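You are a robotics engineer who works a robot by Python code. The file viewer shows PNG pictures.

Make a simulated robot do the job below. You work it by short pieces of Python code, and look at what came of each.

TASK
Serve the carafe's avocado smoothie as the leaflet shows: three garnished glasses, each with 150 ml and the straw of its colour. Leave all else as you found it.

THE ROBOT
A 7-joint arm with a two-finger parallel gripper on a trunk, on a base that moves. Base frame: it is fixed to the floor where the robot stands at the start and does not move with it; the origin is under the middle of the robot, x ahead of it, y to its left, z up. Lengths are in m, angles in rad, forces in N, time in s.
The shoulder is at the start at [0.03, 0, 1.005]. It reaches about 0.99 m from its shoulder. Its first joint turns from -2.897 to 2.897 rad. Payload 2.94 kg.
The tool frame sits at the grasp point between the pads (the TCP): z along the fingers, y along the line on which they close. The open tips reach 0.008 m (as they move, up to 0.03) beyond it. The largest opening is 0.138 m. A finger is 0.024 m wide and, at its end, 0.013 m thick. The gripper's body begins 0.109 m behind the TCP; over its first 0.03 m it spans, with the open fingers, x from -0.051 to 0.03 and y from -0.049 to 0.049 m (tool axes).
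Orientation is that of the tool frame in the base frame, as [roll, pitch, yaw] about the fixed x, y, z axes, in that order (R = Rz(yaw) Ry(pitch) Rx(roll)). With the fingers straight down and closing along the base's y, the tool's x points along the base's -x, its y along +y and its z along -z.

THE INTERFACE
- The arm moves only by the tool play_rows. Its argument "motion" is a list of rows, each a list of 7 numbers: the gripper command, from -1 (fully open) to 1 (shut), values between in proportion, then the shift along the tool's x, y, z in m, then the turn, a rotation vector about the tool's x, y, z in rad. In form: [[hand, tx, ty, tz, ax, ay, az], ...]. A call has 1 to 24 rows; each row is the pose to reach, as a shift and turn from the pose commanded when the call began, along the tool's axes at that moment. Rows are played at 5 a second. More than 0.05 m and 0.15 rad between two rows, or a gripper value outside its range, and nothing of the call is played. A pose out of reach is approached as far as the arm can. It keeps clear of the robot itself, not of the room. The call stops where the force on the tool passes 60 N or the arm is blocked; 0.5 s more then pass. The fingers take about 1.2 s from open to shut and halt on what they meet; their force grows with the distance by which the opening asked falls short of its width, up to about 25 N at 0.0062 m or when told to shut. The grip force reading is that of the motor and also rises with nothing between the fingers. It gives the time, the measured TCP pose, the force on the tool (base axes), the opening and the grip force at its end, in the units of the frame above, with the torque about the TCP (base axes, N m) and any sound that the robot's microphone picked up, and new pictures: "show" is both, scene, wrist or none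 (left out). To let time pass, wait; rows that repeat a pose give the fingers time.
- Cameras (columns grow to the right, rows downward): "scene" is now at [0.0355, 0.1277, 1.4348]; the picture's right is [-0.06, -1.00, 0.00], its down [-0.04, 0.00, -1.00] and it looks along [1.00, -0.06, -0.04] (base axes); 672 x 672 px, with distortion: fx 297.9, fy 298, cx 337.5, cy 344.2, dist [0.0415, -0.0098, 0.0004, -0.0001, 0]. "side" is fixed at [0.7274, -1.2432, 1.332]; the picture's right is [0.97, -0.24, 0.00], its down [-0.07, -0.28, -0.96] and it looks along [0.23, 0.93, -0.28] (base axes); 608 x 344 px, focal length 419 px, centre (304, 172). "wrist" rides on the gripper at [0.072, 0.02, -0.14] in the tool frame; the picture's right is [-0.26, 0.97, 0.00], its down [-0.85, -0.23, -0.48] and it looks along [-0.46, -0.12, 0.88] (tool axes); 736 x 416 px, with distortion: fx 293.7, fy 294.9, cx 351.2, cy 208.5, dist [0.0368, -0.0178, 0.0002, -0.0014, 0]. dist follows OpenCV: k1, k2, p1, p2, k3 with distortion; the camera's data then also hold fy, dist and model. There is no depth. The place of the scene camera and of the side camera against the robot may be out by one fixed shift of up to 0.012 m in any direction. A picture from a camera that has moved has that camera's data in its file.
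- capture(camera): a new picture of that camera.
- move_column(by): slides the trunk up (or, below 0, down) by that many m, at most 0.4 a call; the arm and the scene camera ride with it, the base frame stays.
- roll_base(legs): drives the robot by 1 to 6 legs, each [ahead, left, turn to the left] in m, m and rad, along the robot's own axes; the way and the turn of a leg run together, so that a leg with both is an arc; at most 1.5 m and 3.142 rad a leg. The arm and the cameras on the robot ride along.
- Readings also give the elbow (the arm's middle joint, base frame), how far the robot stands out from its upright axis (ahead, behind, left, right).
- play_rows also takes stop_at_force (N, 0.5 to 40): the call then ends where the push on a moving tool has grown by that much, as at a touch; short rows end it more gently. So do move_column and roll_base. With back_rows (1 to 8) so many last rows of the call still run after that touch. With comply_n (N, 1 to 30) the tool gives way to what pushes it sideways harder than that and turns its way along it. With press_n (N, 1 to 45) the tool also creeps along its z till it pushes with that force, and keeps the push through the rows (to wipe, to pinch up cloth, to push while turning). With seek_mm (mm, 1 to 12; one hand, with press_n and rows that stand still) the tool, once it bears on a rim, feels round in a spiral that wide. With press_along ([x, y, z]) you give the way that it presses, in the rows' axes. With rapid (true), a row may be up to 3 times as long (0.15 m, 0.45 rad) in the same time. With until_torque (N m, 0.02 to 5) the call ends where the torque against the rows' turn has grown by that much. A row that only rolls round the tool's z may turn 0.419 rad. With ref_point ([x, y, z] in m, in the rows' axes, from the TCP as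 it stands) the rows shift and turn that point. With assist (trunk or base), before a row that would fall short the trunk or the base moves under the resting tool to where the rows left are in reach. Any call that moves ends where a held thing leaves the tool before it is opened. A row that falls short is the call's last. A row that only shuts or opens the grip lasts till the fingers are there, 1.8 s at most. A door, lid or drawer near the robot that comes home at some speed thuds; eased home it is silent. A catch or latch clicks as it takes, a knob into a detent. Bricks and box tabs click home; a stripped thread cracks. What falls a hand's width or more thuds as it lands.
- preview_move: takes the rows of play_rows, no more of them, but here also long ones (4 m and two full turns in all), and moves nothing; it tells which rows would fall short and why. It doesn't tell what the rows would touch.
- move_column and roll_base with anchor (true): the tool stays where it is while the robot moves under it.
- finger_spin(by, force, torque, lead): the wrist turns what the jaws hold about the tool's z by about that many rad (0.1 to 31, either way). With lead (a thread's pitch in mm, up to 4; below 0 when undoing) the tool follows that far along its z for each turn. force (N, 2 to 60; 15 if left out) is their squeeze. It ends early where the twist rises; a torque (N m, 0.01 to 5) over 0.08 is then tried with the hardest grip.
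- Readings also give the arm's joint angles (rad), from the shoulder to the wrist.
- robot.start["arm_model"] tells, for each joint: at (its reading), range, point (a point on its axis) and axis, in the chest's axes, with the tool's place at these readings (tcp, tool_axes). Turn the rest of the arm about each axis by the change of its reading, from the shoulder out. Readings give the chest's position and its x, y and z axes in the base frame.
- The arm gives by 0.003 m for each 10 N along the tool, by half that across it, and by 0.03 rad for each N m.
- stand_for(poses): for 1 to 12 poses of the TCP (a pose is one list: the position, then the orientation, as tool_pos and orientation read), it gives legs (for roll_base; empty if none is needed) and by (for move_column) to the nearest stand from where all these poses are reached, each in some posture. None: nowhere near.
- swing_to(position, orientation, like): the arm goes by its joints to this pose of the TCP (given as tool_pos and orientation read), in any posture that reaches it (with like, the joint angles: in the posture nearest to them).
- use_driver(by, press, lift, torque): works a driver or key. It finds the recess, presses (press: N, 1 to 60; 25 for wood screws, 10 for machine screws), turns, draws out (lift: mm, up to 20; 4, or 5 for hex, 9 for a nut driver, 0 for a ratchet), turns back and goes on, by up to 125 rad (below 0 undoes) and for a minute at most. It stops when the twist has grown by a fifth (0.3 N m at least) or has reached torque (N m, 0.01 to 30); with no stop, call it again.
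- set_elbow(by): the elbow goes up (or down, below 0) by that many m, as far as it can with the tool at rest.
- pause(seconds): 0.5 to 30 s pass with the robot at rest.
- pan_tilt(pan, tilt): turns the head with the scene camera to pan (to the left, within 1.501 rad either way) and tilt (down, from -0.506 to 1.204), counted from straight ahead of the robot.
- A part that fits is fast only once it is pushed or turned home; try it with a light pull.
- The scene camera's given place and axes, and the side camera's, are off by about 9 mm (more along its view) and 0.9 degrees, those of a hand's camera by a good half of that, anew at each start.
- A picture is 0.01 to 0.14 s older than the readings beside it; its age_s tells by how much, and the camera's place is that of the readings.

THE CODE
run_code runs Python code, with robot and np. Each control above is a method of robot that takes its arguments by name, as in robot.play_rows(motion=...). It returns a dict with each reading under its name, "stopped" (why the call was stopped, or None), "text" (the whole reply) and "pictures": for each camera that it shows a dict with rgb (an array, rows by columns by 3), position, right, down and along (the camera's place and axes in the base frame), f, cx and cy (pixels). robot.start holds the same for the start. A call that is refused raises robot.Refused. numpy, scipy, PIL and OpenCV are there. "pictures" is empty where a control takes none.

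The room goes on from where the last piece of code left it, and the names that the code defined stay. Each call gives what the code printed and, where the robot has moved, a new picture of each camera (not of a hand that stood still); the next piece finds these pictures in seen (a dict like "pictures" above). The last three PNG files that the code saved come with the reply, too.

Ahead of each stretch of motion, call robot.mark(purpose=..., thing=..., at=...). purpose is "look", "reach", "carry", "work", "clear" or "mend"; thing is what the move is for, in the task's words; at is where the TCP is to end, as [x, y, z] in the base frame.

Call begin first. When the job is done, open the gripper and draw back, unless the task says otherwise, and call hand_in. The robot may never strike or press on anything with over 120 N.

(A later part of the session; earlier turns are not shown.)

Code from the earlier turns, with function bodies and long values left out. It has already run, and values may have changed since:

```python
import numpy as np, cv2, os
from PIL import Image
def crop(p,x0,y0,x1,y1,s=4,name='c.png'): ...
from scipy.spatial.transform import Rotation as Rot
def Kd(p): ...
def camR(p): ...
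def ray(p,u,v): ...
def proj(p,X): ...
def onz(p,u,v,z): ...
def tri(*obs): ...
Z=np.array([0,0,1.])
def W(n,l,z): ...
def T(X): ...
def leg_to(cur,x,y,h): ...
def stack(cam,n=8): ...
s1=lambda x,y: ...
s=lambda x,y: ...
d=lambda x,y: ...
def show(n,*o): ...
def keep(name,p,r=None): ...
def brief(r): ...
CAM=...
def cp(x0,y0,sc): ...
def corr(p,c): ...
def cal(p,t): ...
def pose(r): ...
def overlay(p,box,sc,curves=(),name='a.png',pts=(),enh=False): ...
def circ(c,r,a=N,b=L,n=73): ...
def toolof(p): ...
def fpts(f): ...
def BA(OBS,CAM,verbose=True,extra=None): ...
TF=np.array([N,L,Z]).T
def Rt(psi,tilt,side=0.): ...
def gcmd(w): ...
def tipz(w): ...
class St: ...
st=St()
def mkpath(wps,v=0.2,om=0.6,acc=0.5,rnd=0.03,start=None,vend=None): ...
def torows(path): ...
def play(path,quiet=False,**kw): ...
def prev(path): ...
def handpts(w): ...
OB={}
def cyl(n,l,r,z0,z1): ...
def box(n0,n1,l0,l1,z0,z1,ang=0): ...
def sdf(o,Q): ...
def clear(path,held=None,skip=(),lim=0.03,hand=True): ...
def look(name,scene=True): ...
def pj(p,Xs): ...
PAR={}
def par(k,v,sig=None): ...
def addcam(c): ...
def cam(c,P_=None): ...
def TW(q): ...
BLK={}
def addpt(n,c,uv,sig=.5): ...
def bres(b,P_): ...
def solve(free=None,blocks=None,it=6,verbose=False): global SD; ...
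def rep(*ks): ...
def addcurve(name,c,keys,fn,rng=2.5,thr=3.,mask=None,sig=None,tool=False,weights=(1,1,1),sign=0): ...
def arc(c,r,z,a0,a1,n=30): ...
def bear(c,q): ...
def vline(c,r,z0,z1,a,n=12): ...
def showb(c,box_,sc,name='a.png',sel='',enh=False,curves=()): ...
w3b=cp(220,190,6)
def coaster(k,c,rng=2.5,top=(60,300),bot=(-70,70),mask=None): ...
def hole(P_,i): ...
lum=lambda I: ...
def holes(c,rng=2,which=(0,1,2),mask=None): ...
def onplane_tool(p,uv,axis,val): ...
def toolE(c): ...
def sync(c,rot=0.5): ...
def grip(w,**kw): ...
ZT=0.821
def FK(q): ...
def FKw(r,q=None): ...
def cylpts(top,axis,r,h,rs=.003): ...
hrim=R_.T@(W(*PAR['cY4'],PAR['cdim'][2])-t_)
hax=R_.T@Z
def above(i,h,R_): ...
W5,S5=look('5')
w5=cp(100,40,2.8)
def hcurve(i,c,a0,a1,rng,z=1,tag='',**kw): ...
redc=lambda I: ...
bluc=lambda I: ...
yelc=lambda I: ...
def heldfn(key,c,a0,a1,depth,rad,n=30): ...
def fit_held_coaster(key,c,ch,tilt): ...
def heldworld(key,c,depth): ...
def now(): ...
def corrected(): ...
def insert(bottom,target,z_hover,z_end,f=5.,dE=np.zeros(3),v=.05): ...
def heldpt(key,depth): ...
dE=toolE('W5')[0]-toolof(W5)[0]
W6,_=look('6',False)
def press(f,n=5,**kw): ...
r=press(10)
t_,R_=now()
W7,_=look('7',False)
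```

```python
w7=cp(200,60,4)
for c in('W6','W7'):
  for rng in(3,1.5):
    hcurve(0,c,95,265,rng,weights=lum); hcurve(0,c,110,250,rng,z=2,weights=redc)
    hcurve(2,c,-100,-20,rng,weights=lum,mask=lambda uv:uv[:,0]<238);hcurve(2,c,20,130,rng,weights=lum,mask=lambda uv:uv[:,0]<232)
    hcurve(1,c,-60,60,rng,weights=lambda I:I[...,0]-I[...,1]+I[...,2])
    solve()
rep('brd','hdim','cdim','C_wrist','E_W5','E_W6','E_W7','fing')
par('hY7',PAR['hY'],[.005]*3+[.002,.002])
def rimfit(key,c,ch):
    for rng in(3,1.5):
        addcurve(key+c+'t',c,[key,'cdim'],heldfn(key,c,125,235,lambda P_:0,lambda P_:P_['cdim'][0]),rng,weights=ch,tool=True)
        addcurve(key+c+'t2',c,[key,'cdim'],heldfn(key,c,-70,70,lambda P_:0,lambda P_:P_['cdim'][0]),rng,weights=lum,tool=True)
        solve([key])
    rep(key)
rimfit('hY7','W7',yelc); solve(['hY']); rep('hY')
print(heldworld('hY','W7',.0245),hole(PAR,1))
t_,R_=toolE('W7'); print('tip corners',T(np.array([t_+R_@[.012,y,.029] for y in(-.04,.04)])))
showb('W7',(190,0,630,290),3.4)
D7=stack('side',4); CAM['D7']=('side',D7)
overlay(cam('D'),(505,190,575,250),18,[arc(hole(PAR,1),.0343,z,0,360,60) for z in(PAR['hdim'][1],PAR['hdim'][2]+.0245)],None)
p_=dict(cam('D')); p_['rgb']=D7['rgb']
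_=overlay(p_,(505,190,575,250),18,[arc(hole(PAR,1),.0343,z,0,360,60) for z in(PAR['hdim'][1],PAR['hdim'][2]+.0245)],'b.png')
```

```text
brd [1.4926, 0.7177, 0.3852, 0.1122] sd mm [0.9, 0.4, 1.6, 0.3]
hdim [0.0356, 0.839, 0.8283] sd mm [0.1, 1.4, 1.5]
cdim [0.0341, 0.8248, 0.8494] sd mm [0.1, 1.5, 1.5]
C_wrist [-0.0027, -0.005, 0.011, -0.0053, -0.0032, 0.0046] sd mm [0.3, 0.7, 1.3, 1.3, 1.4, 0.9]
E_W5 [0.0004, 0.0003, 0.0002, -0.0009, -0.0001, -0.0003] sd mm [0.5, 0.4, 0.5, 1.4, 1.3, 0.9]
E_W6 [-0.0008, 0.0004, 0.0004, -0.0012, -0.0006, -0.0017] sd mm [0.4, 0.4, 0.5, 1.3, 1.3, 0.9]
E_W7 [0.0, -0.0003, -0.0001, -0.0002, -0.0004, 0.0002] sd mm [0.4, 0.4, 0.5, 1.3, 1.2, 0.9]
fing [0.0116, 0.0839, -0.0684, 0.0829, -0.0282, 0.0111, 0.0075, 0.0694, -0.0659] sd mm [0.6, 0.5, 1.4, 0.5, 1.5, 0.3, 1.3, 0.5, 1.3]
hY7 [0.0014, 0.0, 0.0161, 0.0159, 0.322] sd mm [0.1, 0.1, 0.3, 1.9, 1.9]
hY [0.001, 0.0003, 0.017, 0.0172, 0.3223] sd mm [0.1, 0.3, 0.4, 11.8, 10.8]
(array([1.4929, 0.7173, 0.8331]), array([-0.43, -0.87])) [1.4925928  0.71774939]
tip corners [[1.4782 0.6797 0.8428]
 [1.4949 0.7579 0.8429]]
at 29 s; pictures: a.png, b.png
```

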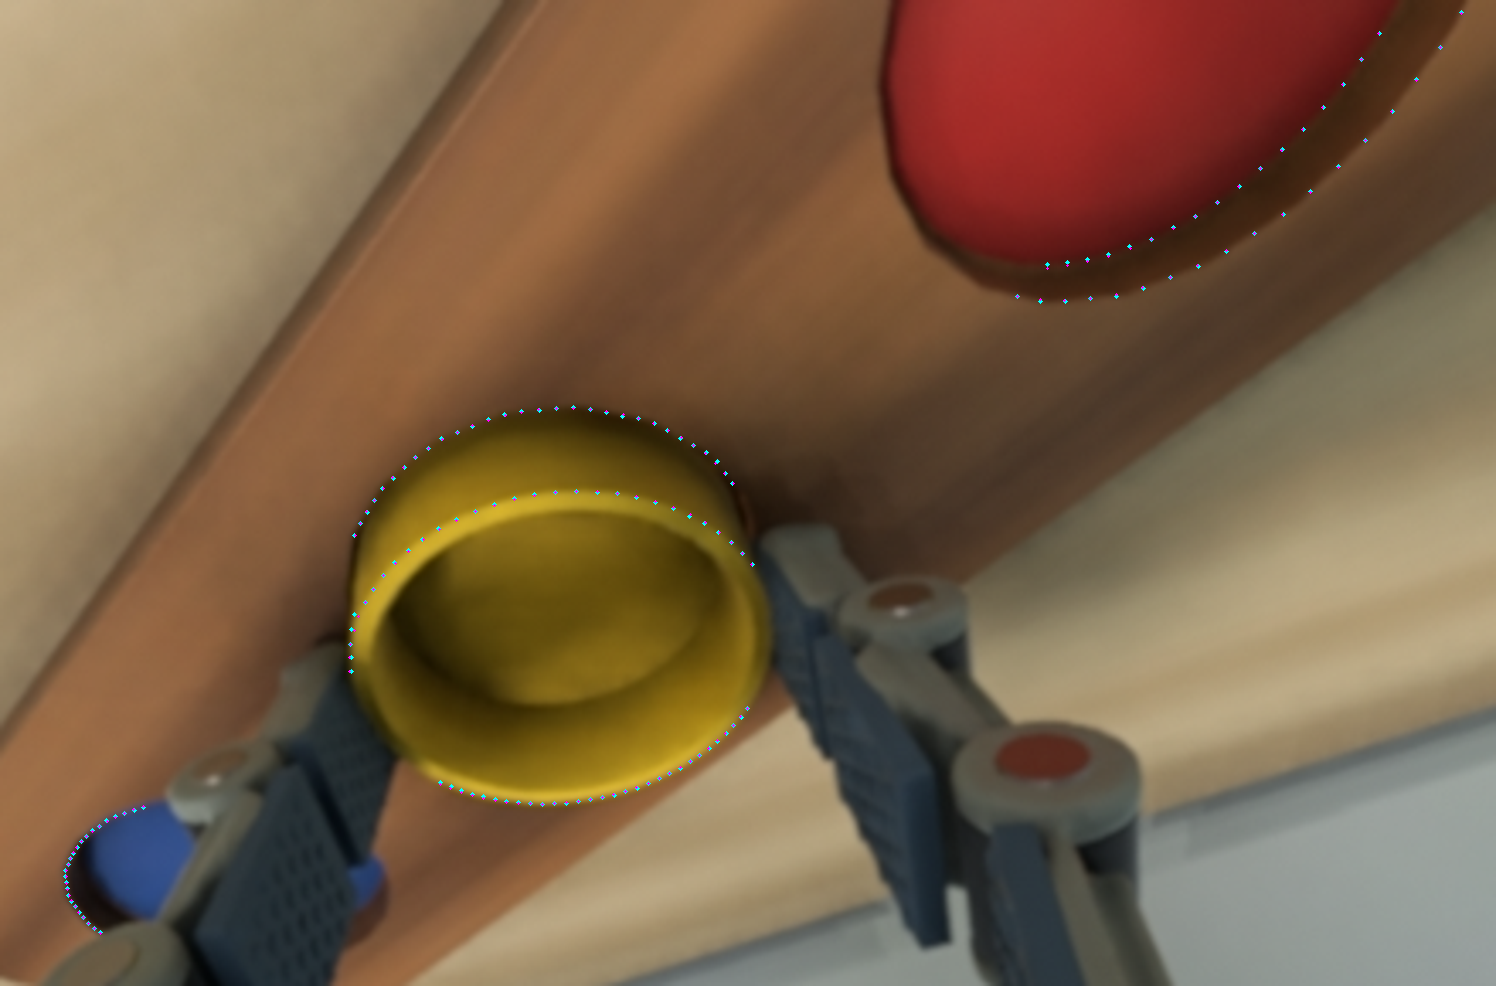

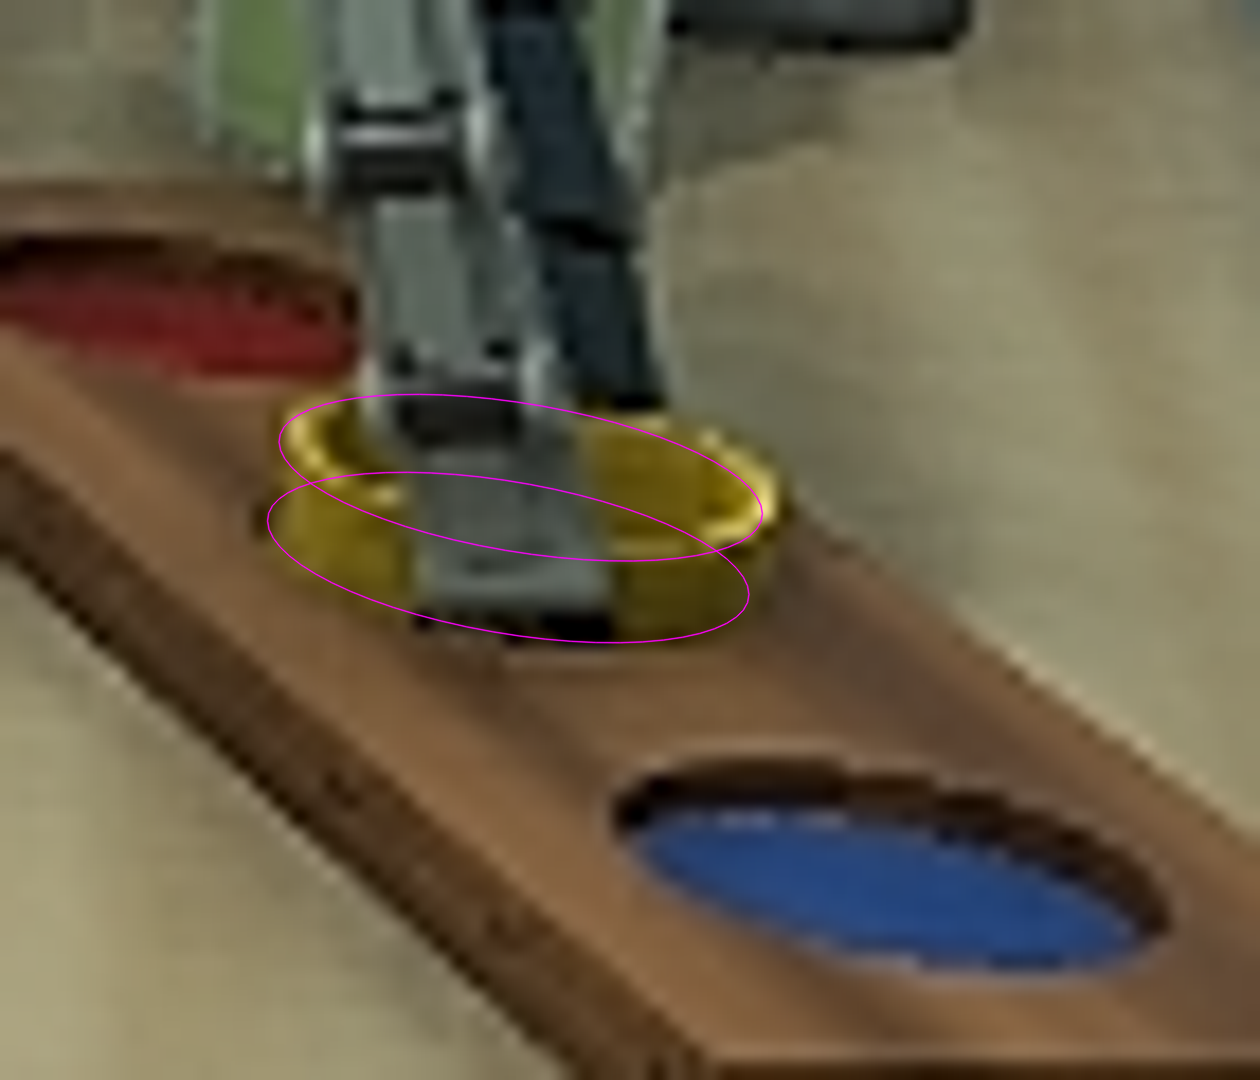

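```python
p_=dict(cam('W7')); p_['rgb']=(255*(W7['rgb']/255.)**0.6).astype(np.uint8)
_=overlay(p_,(435,0,635,100),7,[],'a.png',enh=True)
_=overlay(p_,(435,0,635,100),7,[arc(hole(PAR,0),.0356,z,0,360,90) for z in(.839,.833)],'b.png',enh=True)
```

```text
at 29 s; pictures: a.png, b.png
```

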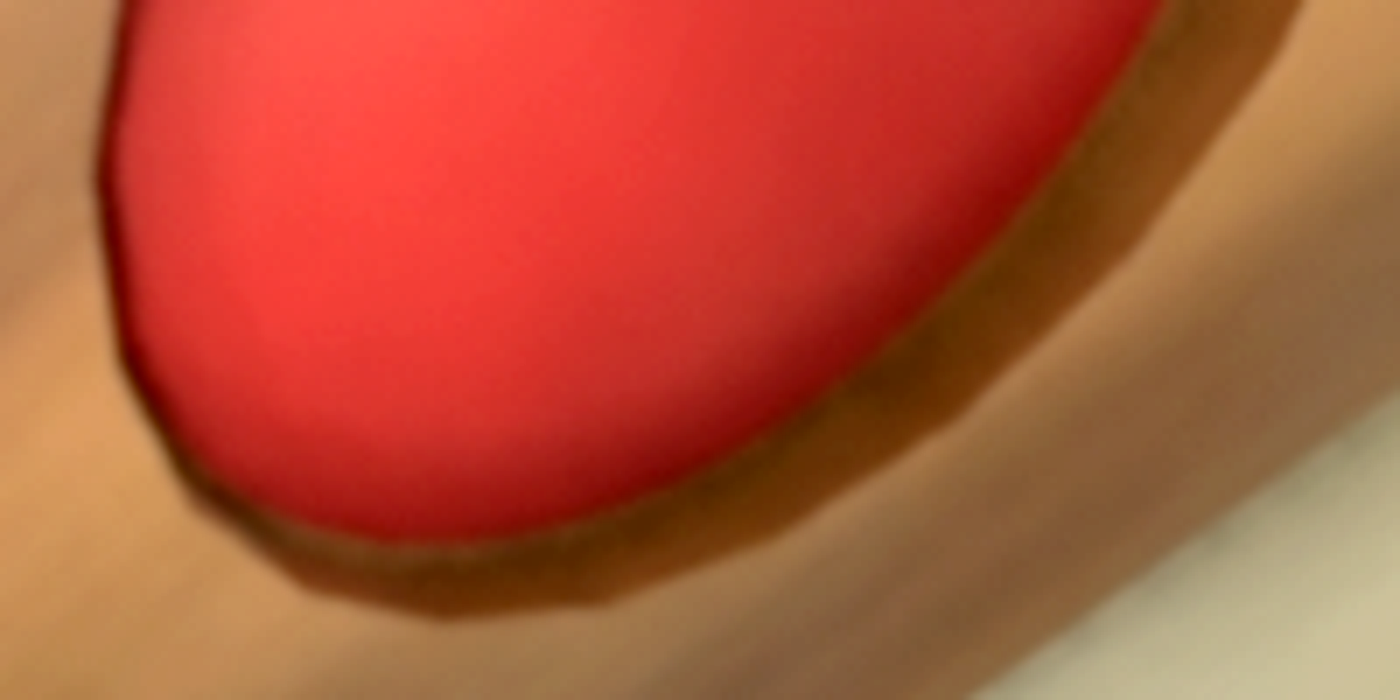

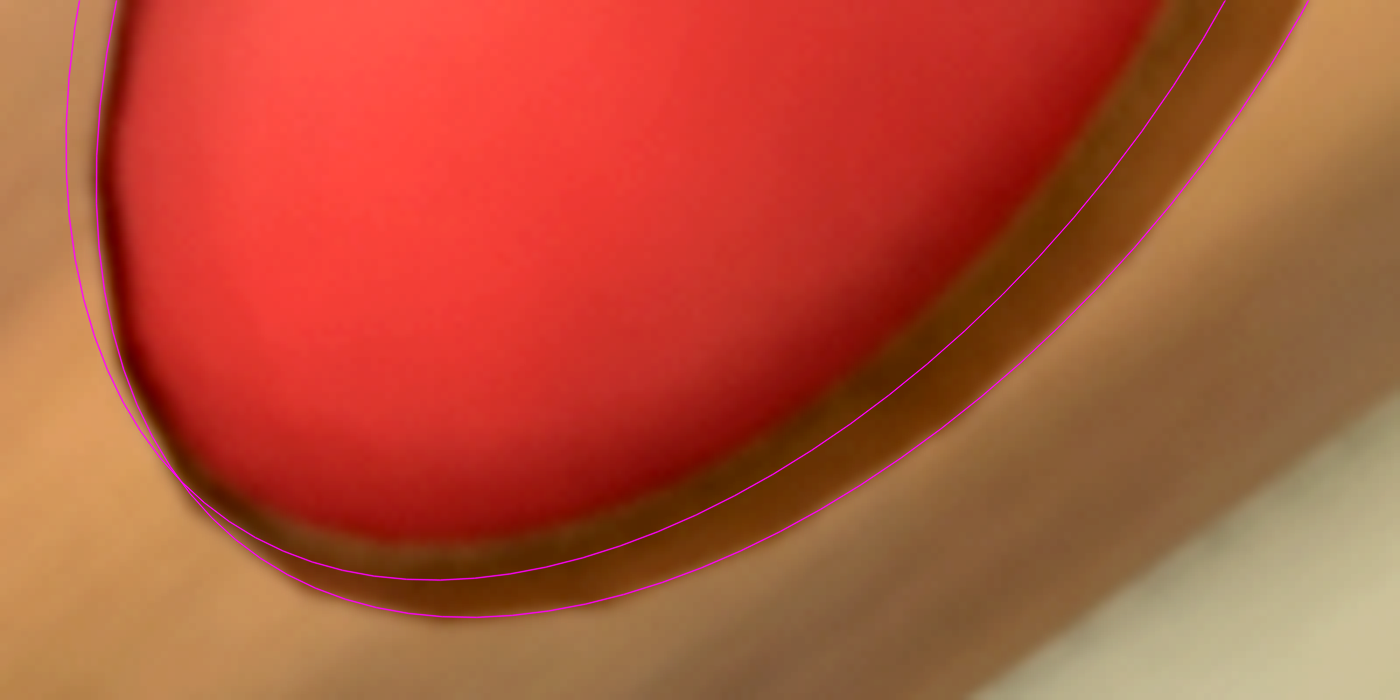

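```python
r=press(22,n=5)
print([l for l in r['text'].split('\n') if 'sound' in l or 'click' in l])
W8,_=look('8',False)
for rng in(3,1.5):
    c='W8'; hcurve(0,c,95,265,rng,weights=lum)
    hcurve(2,c,-100,-20,rng,weights=lum,mask=lambda uv:uv[:,0]<238); hcurve(1,c,-60,60,rng,weights=lambda I:I[...,0]-I[...,1]+I[...,2]); solve(['E_W8'])
par('hY8',PAR['hY7'],[.005]*3+[.002,.002]); rimfit('hY8','W8',yelc)
print(heldworld('hY7','W7',.0245),heldworld('hY8','W8',.0245))
d_=np.abs(W8['rgb'].astype(int)-W7['rgb']).clip(0,40)*6; Image.fromarray(d_.astype(np.uint8)).resize((1472,832)).save('a.png')
```

```text
stop None | t 29.8 | tcp [1.4892 0.7192 0.8726] | F [-1.6, 2.3, 19.3] | M [-0.04, 0.05, 0.08] | w 0.0687 25.0 | q [0.276, 1.131, 0.0, 1.096, 0.037, 0.593, -0.091] | elbow [1.1189 0.8154 1.317 ]
   meas-cmd mm [0. 0. 0.] deg [0. 0. 0.] ['mean force: [-1.28, 2.7, 16.58]', "joints allow a turn about the tool's z of: [3.665, -3.491]"]
[]
camtool-cmd mm [-0.4 -0.7 -1.1] [ 0.11  0.   -0.04]
hY8 [0.0007, -0.0, 0.0148, 0.0148, 0.3225] sd mm [0.1, 0.1, 0.3, 1.9, 1.9]
(array([1.4922, 0.7172, 0.8339]), array([-0.4 , -0.81])) (array([1.4933, 0.7171, 0.833 ]), array([ 0.02, -0.82]))
at 30 s; pictures: scene, wrist, side, a.png
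```

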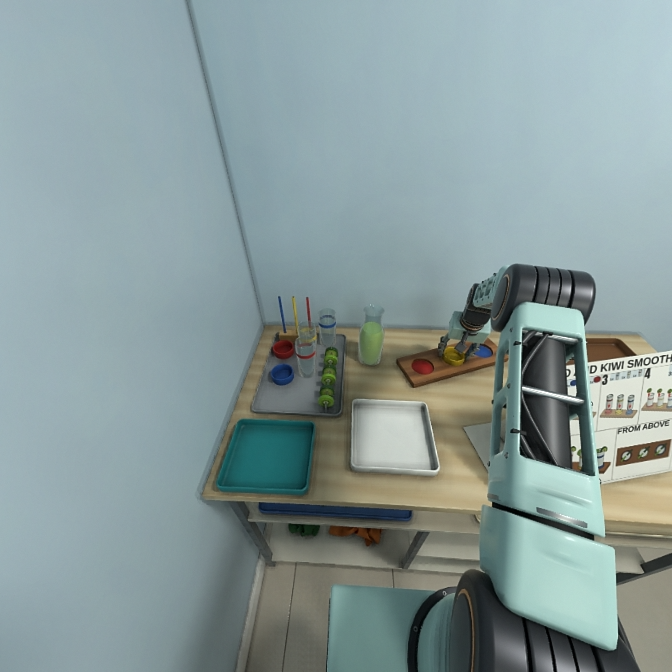

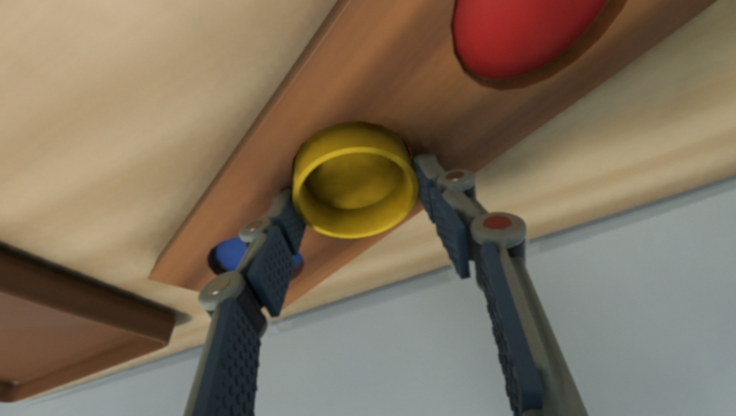

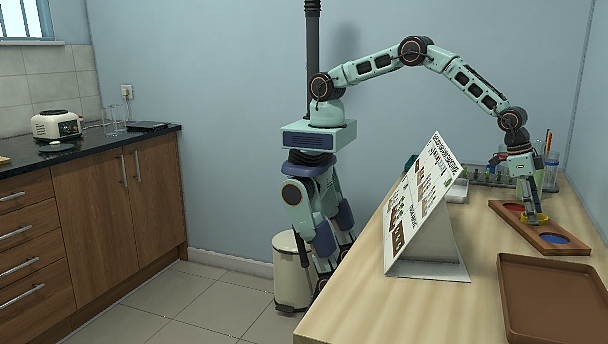

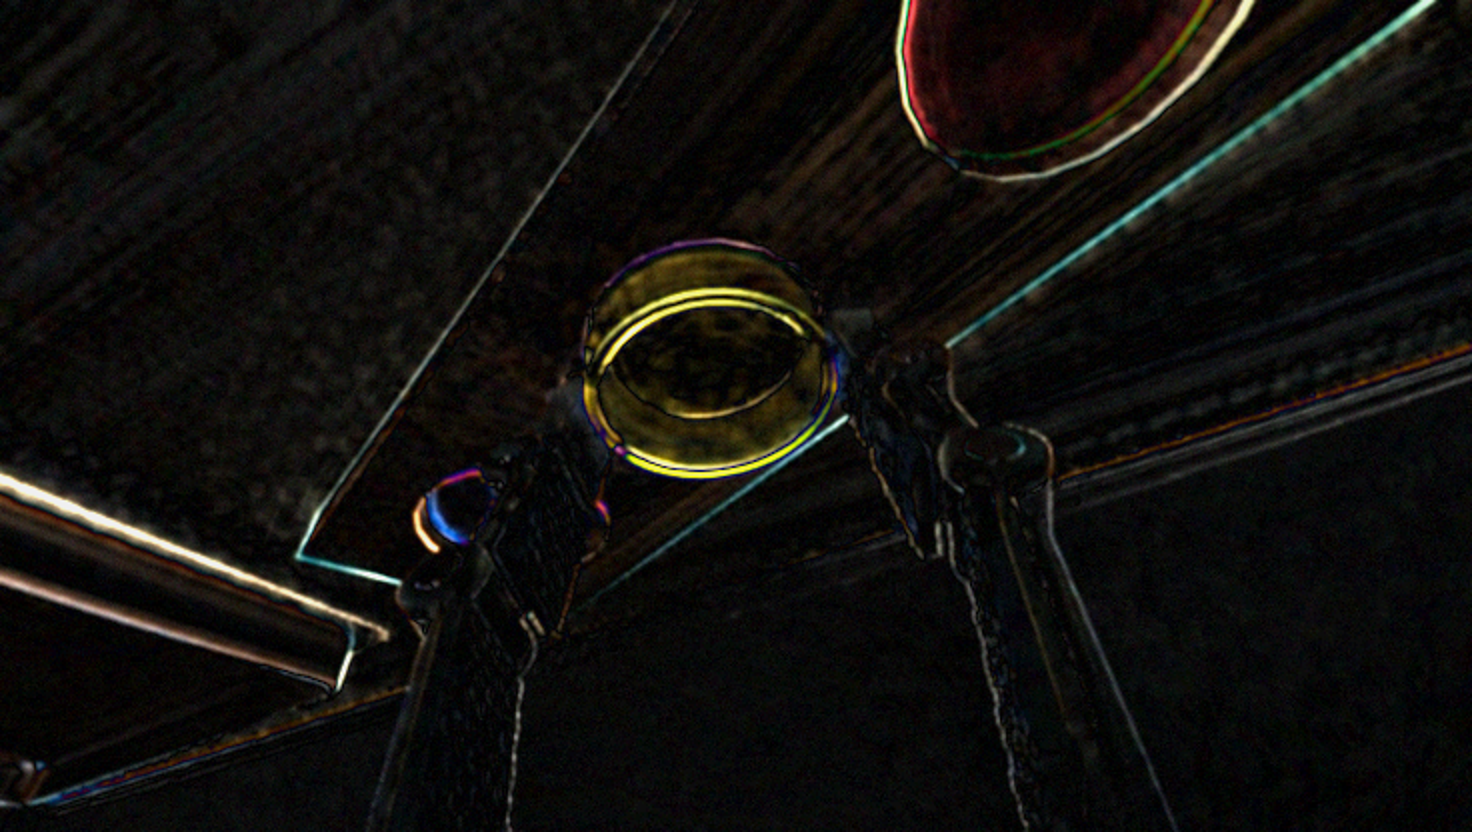

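```python
for k in [k for k in BLK if k[0]=='h' and k[1] in '012' and (k.endswith('b') or '2_1' in k[4:])]: BLK.pop(k)
par('gR',[1.424,1.192]);par('gY',[1.496,1.194]);par('gB',[1.574,1.138]);par('gdim',[.0275,.912,.921,.949])
def band(k,c,rng,ch,a=70,back=False,dim='gdim',mask=None):
    b=bear(c,PAR[k])
    for j in(1,2):
        addcurve(k+c+'n%d'%j,c,[k,dim],lambda P_,j=j:arc(P_[k],P_[dim][0],P_[dim][j],b-a,b+a),rng,weights=ch,mask=mask)
        if back: addcurve(k+c+'f%d'%j,c,[k,dim],lambda P_,j=j:arc(P_[k],P_[dim][0],P_[dim][j],b+130,b+230),rng,weights=ch,thr=1,mask=mask)
redg=lambda I:2*I[...,0]-I[...,1]-I[...,2]; blug=lambda I:2*I[...,2]-I[...,0]-I[...,1]
def gl_curves(k,dim='gdim'): return [arc(PAR[k],PAR[dim][0],z,0,360,60) for z in(PAR[dim][1],PAR[dim][2],PAR[dim][3],.825)]
_=showb('W3',(225,195,375,416),6,'a.png',sel='zz',curves=gl_curves('gR')+gl_curves('gY')+gl_curves('gB'))
_=showb('S5',(285,300,350,385),14,'b.png',sel='zz',curves=gl_curves('gR')+gl_curves('gY')+gl_curves('gB'))
```

```text
at 30 s; pictures: a.png, b.png
```

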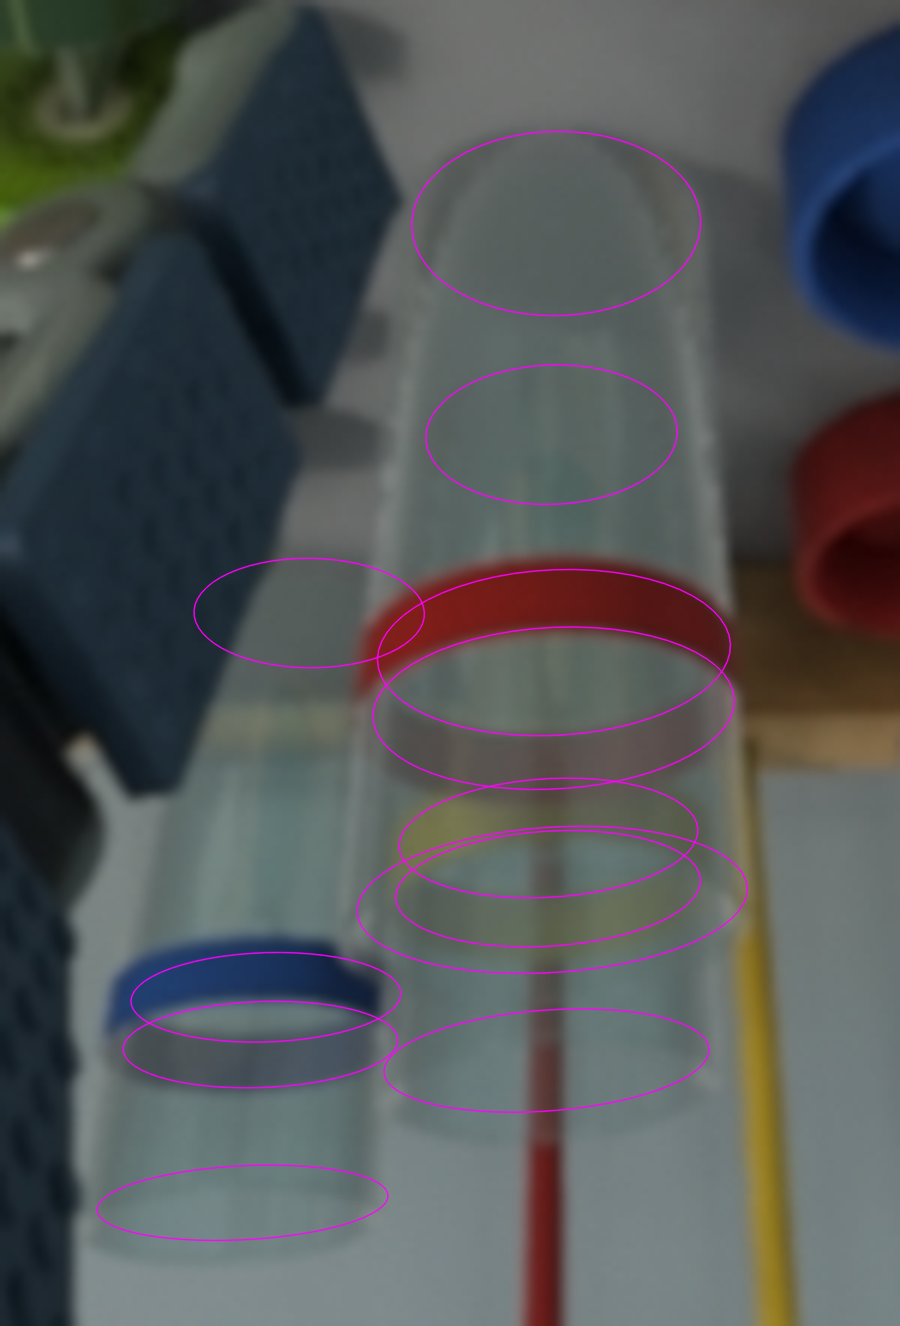

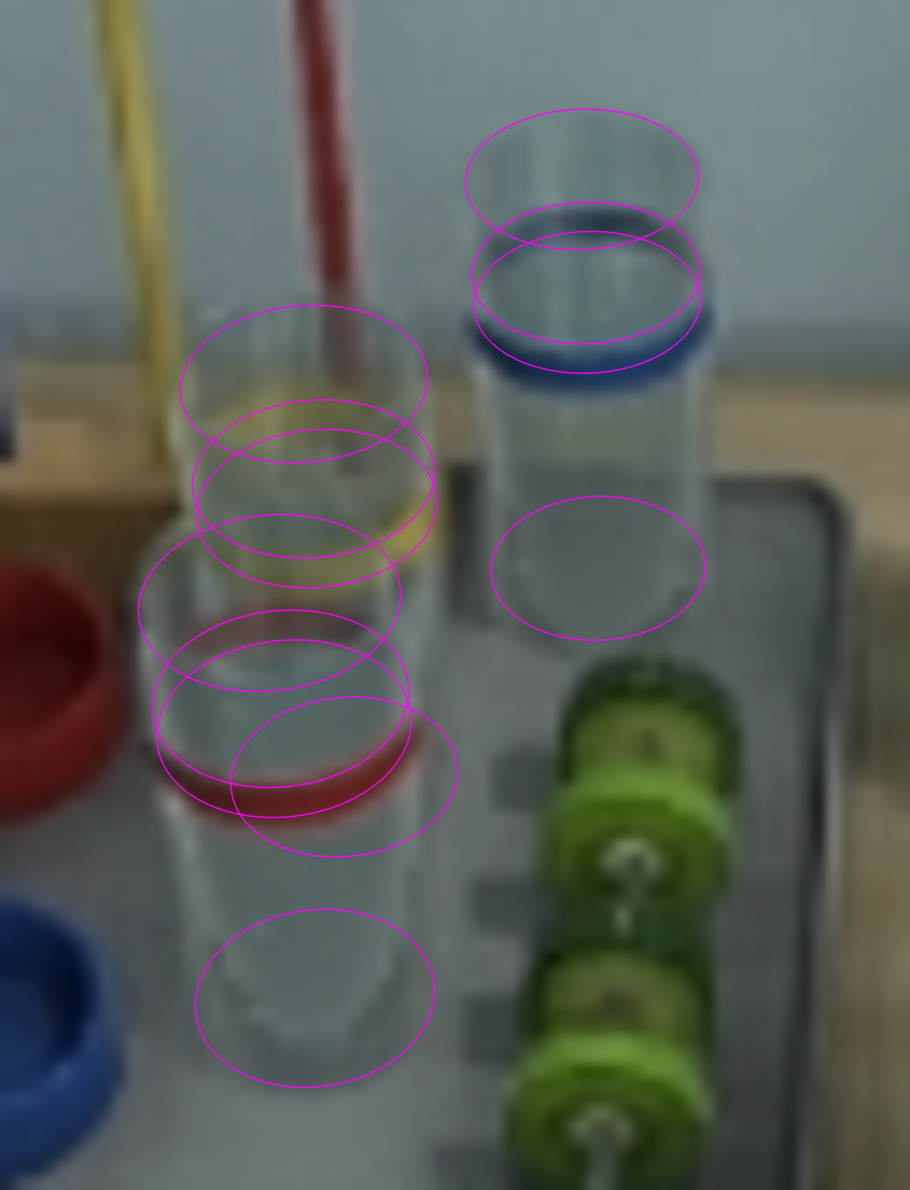

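```python
PAR['gdim']=np.array([.0295,.911,.921,.952]); PAR['gR']=np.array([1.424,1.191]); PAR['gB']=np.array([1.572,1.136]); PAR['gY']=np.array([1.496,1.193])
for rng in(3,2,1.5):
    band('gR','W3',rng,redg,back=True); band('gB','W3',rng,blug,a=55,back=True); band('gR','W4',rng,redg)
    band('gY','W3',rng,yelc,a=45,back=True)
    for c in('S5','S1','D'):
        band('gR',c,1.2,redg,a=55); band('gB',c,1.2,blug,a=55)
    band('gY','S1',1.2,yelc,a=50)
    solve()
rep('gR','gY','gB','gdim','cB','cR','brd','hdim','cdim','sR','sY','sB','sBb','carT')
for k in('gR','gY','gB'): OB[k]=cyl(*PAR[k],.030,ZT,.954)
for k in('cB','cR'): OB[k]=cyl(*PAR[k],.0343,ZT,.8494)
for k in('sR','sY','sB'): OB[k]=cyl(*PAR[k][:2],.004,ZT,1.012)
print('blk',T(onz(cam('W3'),*w3b(1040,742),PAR['sBb'][2])),T(onz(cam('W3'),*w3b(1022,792),PAR['sBb'][2])))
_=showb('W3',(225,195,375,416),6,'a.png',sel='g',curves=gl_curves('gR')[2:]+gl_curves('gY')[2:]+gl_curves('gB')[2:])
def minclear(p,R_,w,skip=(),held=None):
    H=handpts(w); 
    if held is not None: H=np.r_[H,held]
    Q=(p+H[:,:3]@R_.T)@TF; d={k:(sdf(o,Q)-H[:,3]).min() for k,o in OB.items() if k not in skip}; k=min(d,key=d.get); return round(d[k]*1000,1),k
SH=np.array(st.r['chest position'])+np.array(st.r['chest axes'])[0]*.03
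def wdist(p,R_): return round(float(np.linalg.norm(p-R_[:,2]*.272-SH)),3)
GZ=.0225
for k,tilts,skip in(('cB',(24,28),('cB','table')),('cR',(15,20,25),('cB','cR','table'))):
  for t in tilts:
    for psi in(-40,-30,-20,-10,0,10,20,30):
        R_=Rt(psi,t); p=W(*PAR[k],.845)-R_[:,2]*GZ; print(k,t,psi,minclear(p,R_,.08,skip),wdist(p,R_))
for t in(22,24,26,28): R_=Rt(-21,t); print(t,wdist(W(*hole(PAR,2),.855)-R_[:,2]*GZ,R_))
```

```text
gR [1.4247, 1.1909] sd mm [1.1, 0.6]
gY [1.4976, 1.1949] sd mm [1.2, 0.7]
gB [1.5699, 1.1366] sd mm [1.3, 0.7]
gdim [0.029, 0.9104, 0.922, 0.949] sd mm [0.1, 1.3, 1.3, 1000.0]
cB [1.3969, 1.2663] sd mm [1.0, 0.6]
cR [1.5102, 1.2829] sd mm [1.2, 0.7]
brd [1.4924, 0.7179, 0.3826, 0.1121] sd mm [0.9, 0.4, 1.6, 0.3]
hdim [0.0357, 0.8389, 0.828] sd mm [0.1, 1.3, 1000.0]
cdim [0.0342, 0.8243, 0.8487] sd mm [0.1, 1.4, 1.4]
sR [1.5681, 1.1963, 1.0114] sd mm [2.2, 1.8, 1.9]
sY [1.5685, 1.2407, 1.0116] sd mm [2.3, 1.9, 1.9]
sB [1.5689, 1.2863, 1.011] sd mm [2.3, 2.0, 1.9]
sBb [1.5682, 1.2855, 0.8622] sd mm [5.9, 1.8, 3.2]
carT [1.4988, 0.989, 1.0196] sd mm [1.7, 1.0, 1.7]
blk [1.554  1.3045 0.8622] [1.5815 1.3062 0.8622]
cB 24 -40 (np.float64(-3.3), 'wallL') 0.681
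cB 24 -30 (np.float64(13.8), 'wallL') 0.661
cB 24 -20 (np.float64(12.1), 'gR') 0.642
cB 24 -10 (np.float64(4.8), 'gR') 0.625
cB 24 0 (np.float64(-0.6), 'gR') 0.611
cB 24 10 (np.float64(-4.4), 'gR') 0.601
cB 24 20 (np.float64(-10.0), 'gR') 0.594
cB 24 30 (np.float64(-12.2), 'gR') 0.592
cB 28 -40 (np.float64(-15.2), 'wallL') 0.679
cB 28 -30 (np.float64(4.5), 'wallL') 0.656
cB 28 -20 (np.float64(12.3), 'gR') 0.634
cB 28 -10 (np.float64(5.0), 'gR') 0.614
cB 28 0 (np.float64(-0.5), 'gR') 0.598
cB 28 10 (np.float64(-3.1), 'gR') 0.586
cB 28 20 (np.float64(-9.3), 'gR') 0.578
cB 28 30 (np.float64(-12.2), 'gR') 0.575
cR 15 -40 (np.float64(-3.8), 'wallL') 0.79
cR 15 -30 (np.float64(7.7), 'gY') 0.778
cR 15 -20 (np.float64(1.2), 'gY') 0.767
cR 15 -10 (np.float64(-2.4), 'gY') 0.757
cR 15 0 (np.float64(-5.6), 'gY') 0.75
cR 15 10 (np.float64(-9.0), 'gY') 0.744
cR 15 20 (np.float64(-10.1), 'gY') 0.741
cR 15 30 (np.float64(-6.2), 'gY') 0.74
cR 20 -40 (np.float64(-11.8), 'wallL') 0.784
cR 20 -30 (np.float64(4.7), 'wallL') 0.767
cR 20 -20 (np.float64(2.8), 'gY') 0.753
cR 20 -10 (np.float64(-1.8), 'gY') 0.74
cR 20 0 (np.float64(-5.0), 'gY') 0.729
cR 20 10 (np.float64(-9.0), 'gY') 0.722
cR 20 20 (np.float64(-13.0), 'gY') 0.717
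cR 20 30 (np.float64(-11.2), 'gY') 0.717
cR 25 -40 (np.float64(-22.9), 'wallL') 0.779
cR 25 -30 (np.float64(-5.1), 'wallL') 0.758
cR 25 -20 (np.float64(4.5), 'gY') 0.74
cR 25 -10 (np.float64(-1.1), 'gY') 0.723
cR 25 0 (np.float64(-3.6), 'gY') 0.71
cR 25 10 (np.float64(-9.0), 'gY') 0.701
cR 25 20 (np.float64(-14.7), 'gY') 0.695
cR 25 30 (np.float64(-15.7), 'gY') 0.694
22 0.695
24 0.686
26 0.677
28 0.668
at 30 s; pictures: a.png
```

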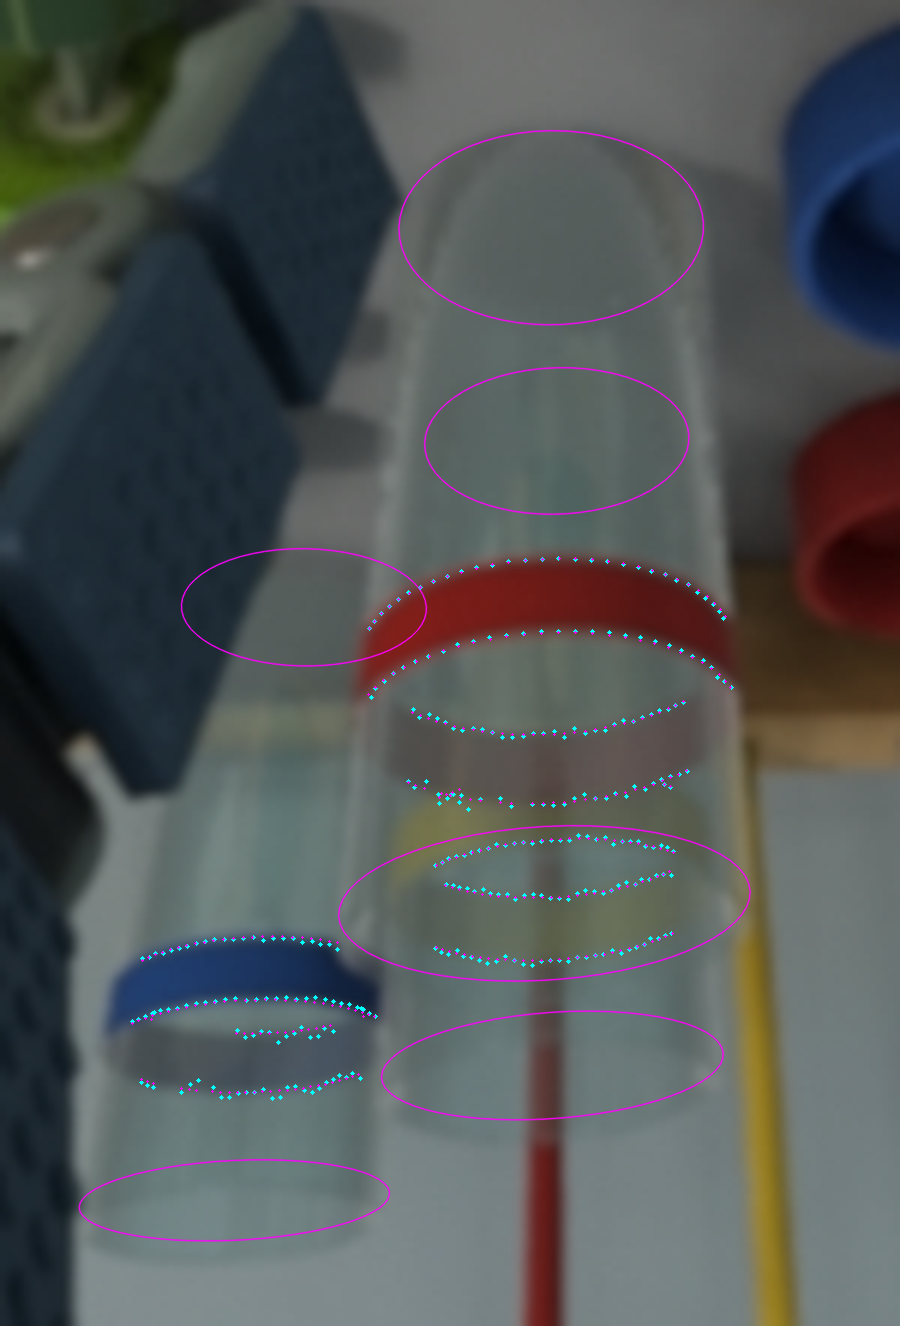

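```python
OB['cYp']=cyl(*hole(PAR,1),.0343,ZT,.8575)
robot.mark(purpose='clear',thing='yellow coaster',at=list(st.p+Z*.06))
p0=st.p.copy()
r=play([(p0+Z*.005,st.R,0.062),(p0+Z*.008,st.R,.076),(p0+Z*.010,st.R,.084)])
t_,R_=now(); print(T(t_)); st.p=t_
Rg=Rt(-24,25); gp=W(*PAR['cB'],PAR['cdim'][2]-.0045)-Rg[:,2]*GZ
path=mkpath([(st.p+W(-.015,0,.07),st.R,.084),(W(1.33,.95,1.02),Rt(-15,20)),(W(1.31,1.2,1.02),Rt(-20,22)),(gp+W(-.025,.005,.09),Rg,.08),(gp+W(-.01,.003,.04),Rg,.08)],v=.25,rnd=.05)
clear(path); prev(path)
robot.mark(purpose='reach',thing='blue coaster',at=list(gp))
r=play(path)
W9,S9=look('9')
for rng in(4,2):
    coaster('cB','W9',rng,top=(110,250)); coaster('cR','W9',rng,top=(100,260)); solve()
rep('cB','cR','cdim','E_W9','C_wrist'); _=showb('W9',(100,30,600,416),3)
```

```text
stop None | t 30.9 | tcp [1.4891 0.7201 0.8701] | F [0.1, -0.3, -0.5] | M [-0.02, 0.0, -0.01] | w 0.0838 0.1 | q [0.272, 1.127, -0.003, 1.101, 0.035, 0.597, -0.089] | elbow [1.1163 0.8163 1.3187]
   meas-cmd mm [ -0.2   0.9 -12.5] deg [0.03 0.4  0.04] ["joints allow a turn about the tool's z of: [3.665, -3.491]"]
[1.4883 0.7183 0.8699]
clear: {'cYp': (np.float64(7.6), 0.0, [0.008, 0.046, 0.022]), 'board': (np.float64(18.7), 0.0, [0.008, 0.051, 0.022]), 'wallL': (np.float64(20.0), 17.0, [0.0, 0.0, -0.272]), 'gR': (np.float64(25.4), 17.0, [-0.008, -0.049, 0.023]), 'cB': (np.float64(29.2), 17.0, [0.008, 0.044, 0.023])} rows 18
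preview: every row is in reach
stop None | t 35.0 | tcp [1.3784 1.2748 0.9058] | F [-0.3, 0.2, 0.6] | M [0.0, 0.0, -0.02] | w 0.0805 0.1 | q [-0.881, 1.112, -0.349, 1.112, -0.11, 0.777, 1.25] | elbow [1.0122 1.1615 1.3233]
   meas-cmd mm [0.1 1.6 1.2] deg [ 0.34  0.56 -0.31] ["joints allow a turn about the tool's z of: [2.269, -4.712]"]
camtool-cmd mm [-0.8  1.3  0.8] [ 0.47  0.58 -0.42]
cB [1.3967, 1.2664] sd mm [0.8, 0.5]
cR [1.5098, 1.2829] sd mm [1.0, 0.6]
cdim [0.0342, 0.8245, 0.8488] sd mm [0.1, 1.2, 1.2]
E_W9 [0.0001, -0.0001, 0.0006, 0.0002, 0.0001, 0.0001] sd mm [0.6, 0.5, 0.5, 1.3, 1.4, 1.3]
C_wrist [-0.0025, -0.0049, 0.011, -0.0037, -0.0046, 0.0049] sd mm [0.3, 0.7, 1.1, 1.1, 1.3, 0.9]
at 35 s; pictures: scene, wrist, side, a.png
```

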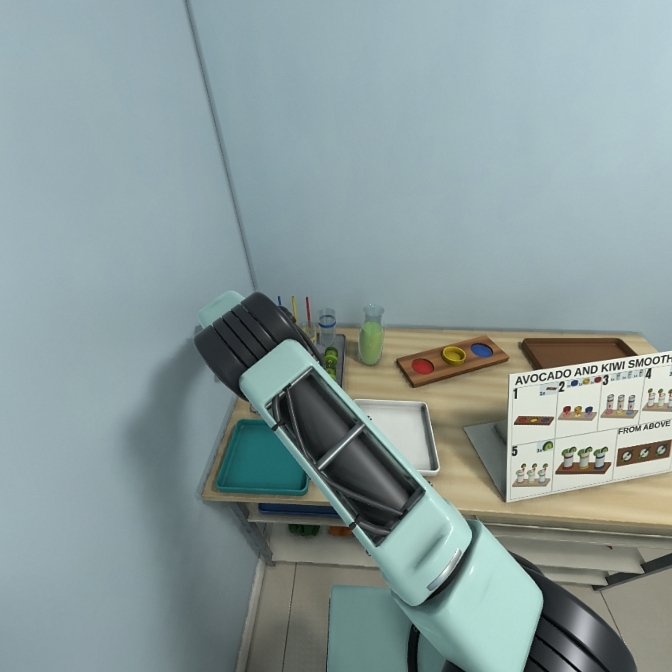

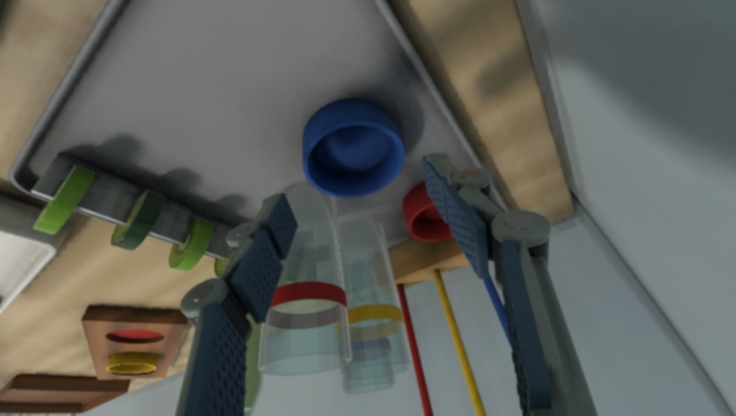

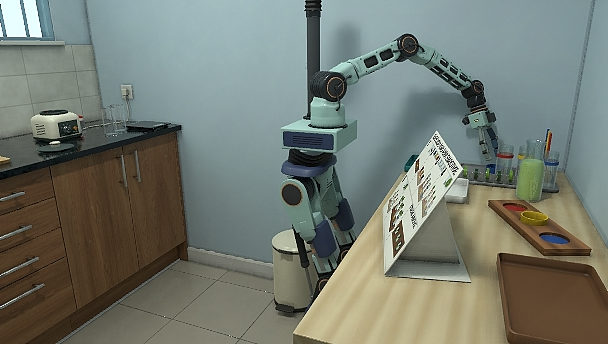

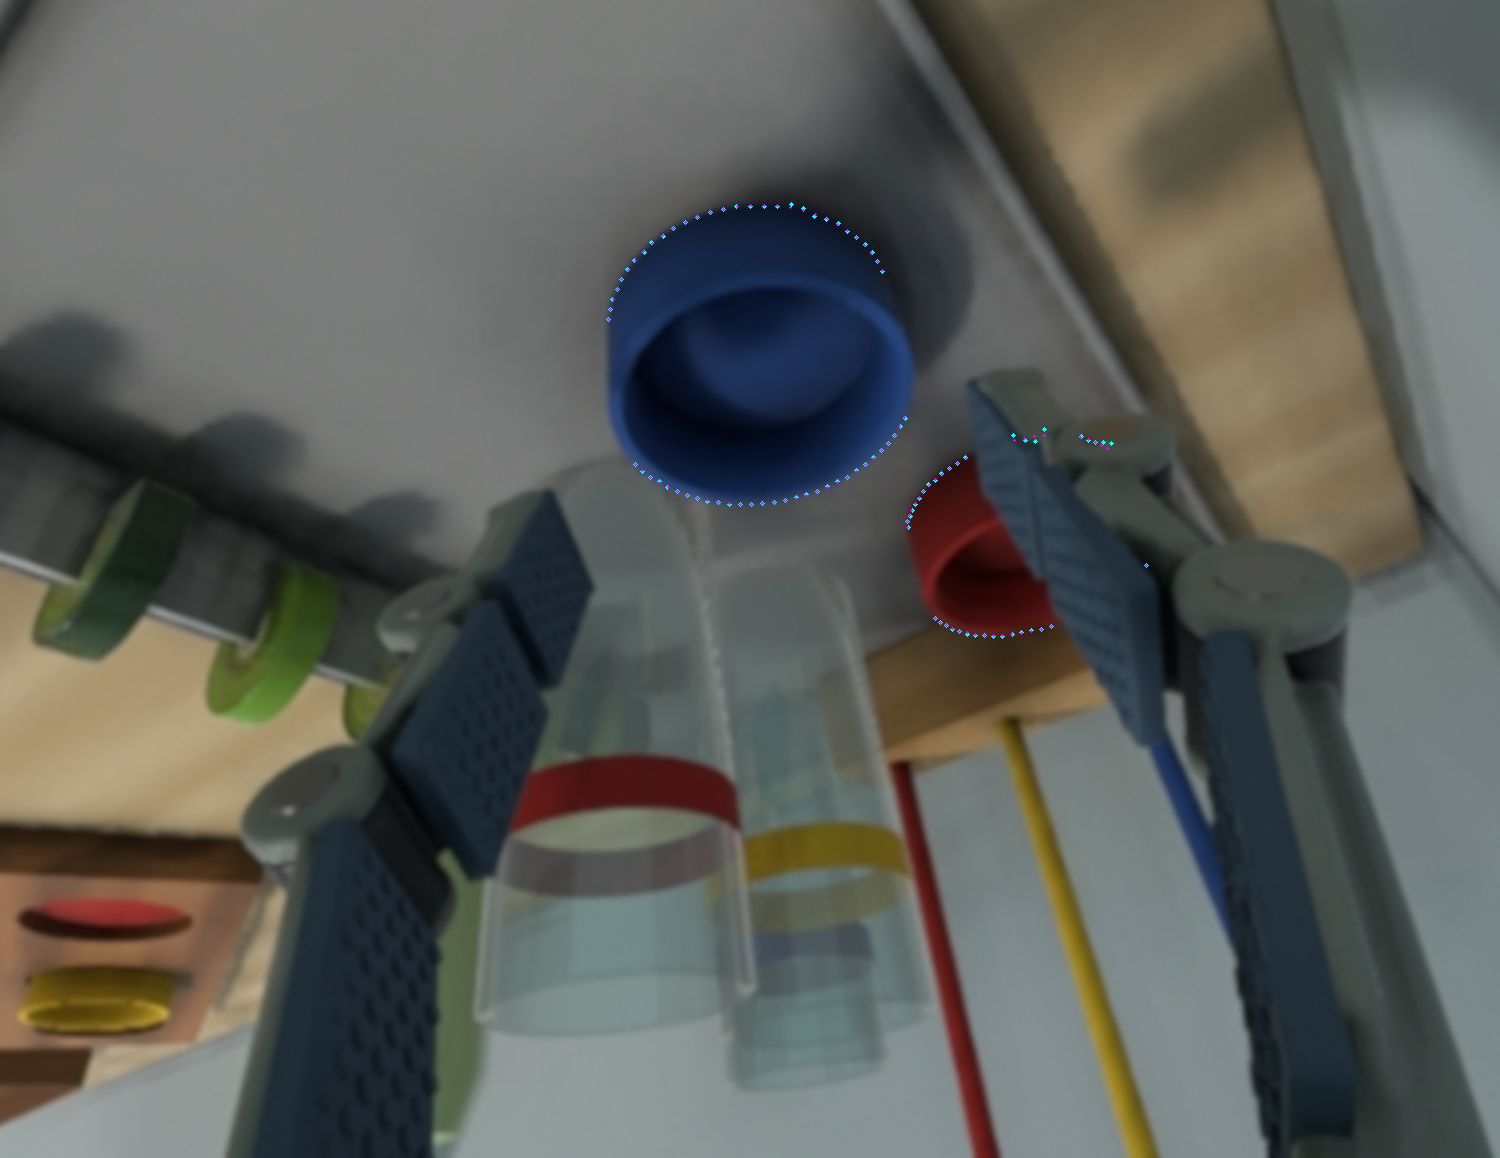

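```python
BLK.pop('cRW9b',None); BLK.pop('cRW9t',None)
sync('W9',1.)
gp=W(*PAR['cB'],PAR['cdim'][2]-.0045)-Rg[:,2]*GZ
path=mkpath([(gp+Z*.015,Rg,.08),(gp,Rg,.08)],v=.1,acc=.3,rnd=.015); clear(path,lim=.02)
r=play(path,quiet=True); r=grip(0.)
assert .066<r['width']<.071
W10,_=look('10',False); addcam('W10')
par('cB10',PAR['cB'])
for rng in(4,2):
    coaster('cB10','W10',rng,top=(130,230),bot=(-75,75)); solve(['cB10'])
t_,R_=toolE('W10'); hrim=R_.T@(W(*PAR['cB10'],PAR['cdim'][2])-t_); hax=R_.T@Z; print(hrim,hax)
held=cylpts(hrim,hax,.0341,.0245); OB.pop('cB'); sync('W10')
Rp=Rt(-21,25)
path=mkpath([(st.p+W(-.01,0,.04),Rg,0),(st.p+W(-.08,-.02,.13),Rg),(W(1.33,0.98,1.01),Rt(-21,25)),(above(2,.10,Rp)+W(-.02,.04,0),Rp),(above(2,.022,Rp),Rp)],v=.25,rnd=.05)
clear(path,held); prev(path)
```

```text
sync mm [-0.4  1.2  0.3] [ 0.48  0.58 -0.42]
clear: {'cB': (np.float64(5.6), 2.3, [0.0, 0.044, 0.023]), 'table': (np.float64(15.5), 3.0, [0.008, 0.044, 0.023]), 'gR': (np.float64(15.6), 3.0, [-0.008, -0.049, 0.023])} rows 4
stop None | t 37.2 | tcp [1.3906 1.2689 0.8678] | F [-0.8, 1.3, -0.4] | M [0.0, -0.01, -0.02] | w 0.0686 24.8 | q [-0.862, 1.197, -0.351, 1.063, -0.113, 0.737, 1.255] | elbow [1.0225 1.1652 1.2937]
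   meas-cmd mm [ 2.5 -1.4  3.1] deg [-0.14  0.15  0.13] ['mean force: [0.21, -0.05, 0.27]', "joints allow a turn about the tool's z of: [2.094, -4.712]"]
camtool-cmd mm [-0.2 -1.   2.2] [-0.15  0.21  0.08]
[-0.00013605 -0.00031362  0.020008  ] [-0.42051271 -0.00383147 -0.90727856]
sync mm [-0.2 -1.   2.2] [-0.15  0.21  0.08]
clear: {'table': (np.float64(17.3), 0.0, [0.026, -0.025, 0.032]), 'gR': (np.float64(17.6), 0.0, [-0.022, -0.019, 0.033]), 'board': (np.float64(23.3), 19.0, [0.026, -0.025, 0.032]), 'wallL': (np.float64(24.2), 0.0, [0.0, 0.0, -0.272])} rows 20
preview: every row is in reach
at 37 s; pictures: scene, wrist, side
```

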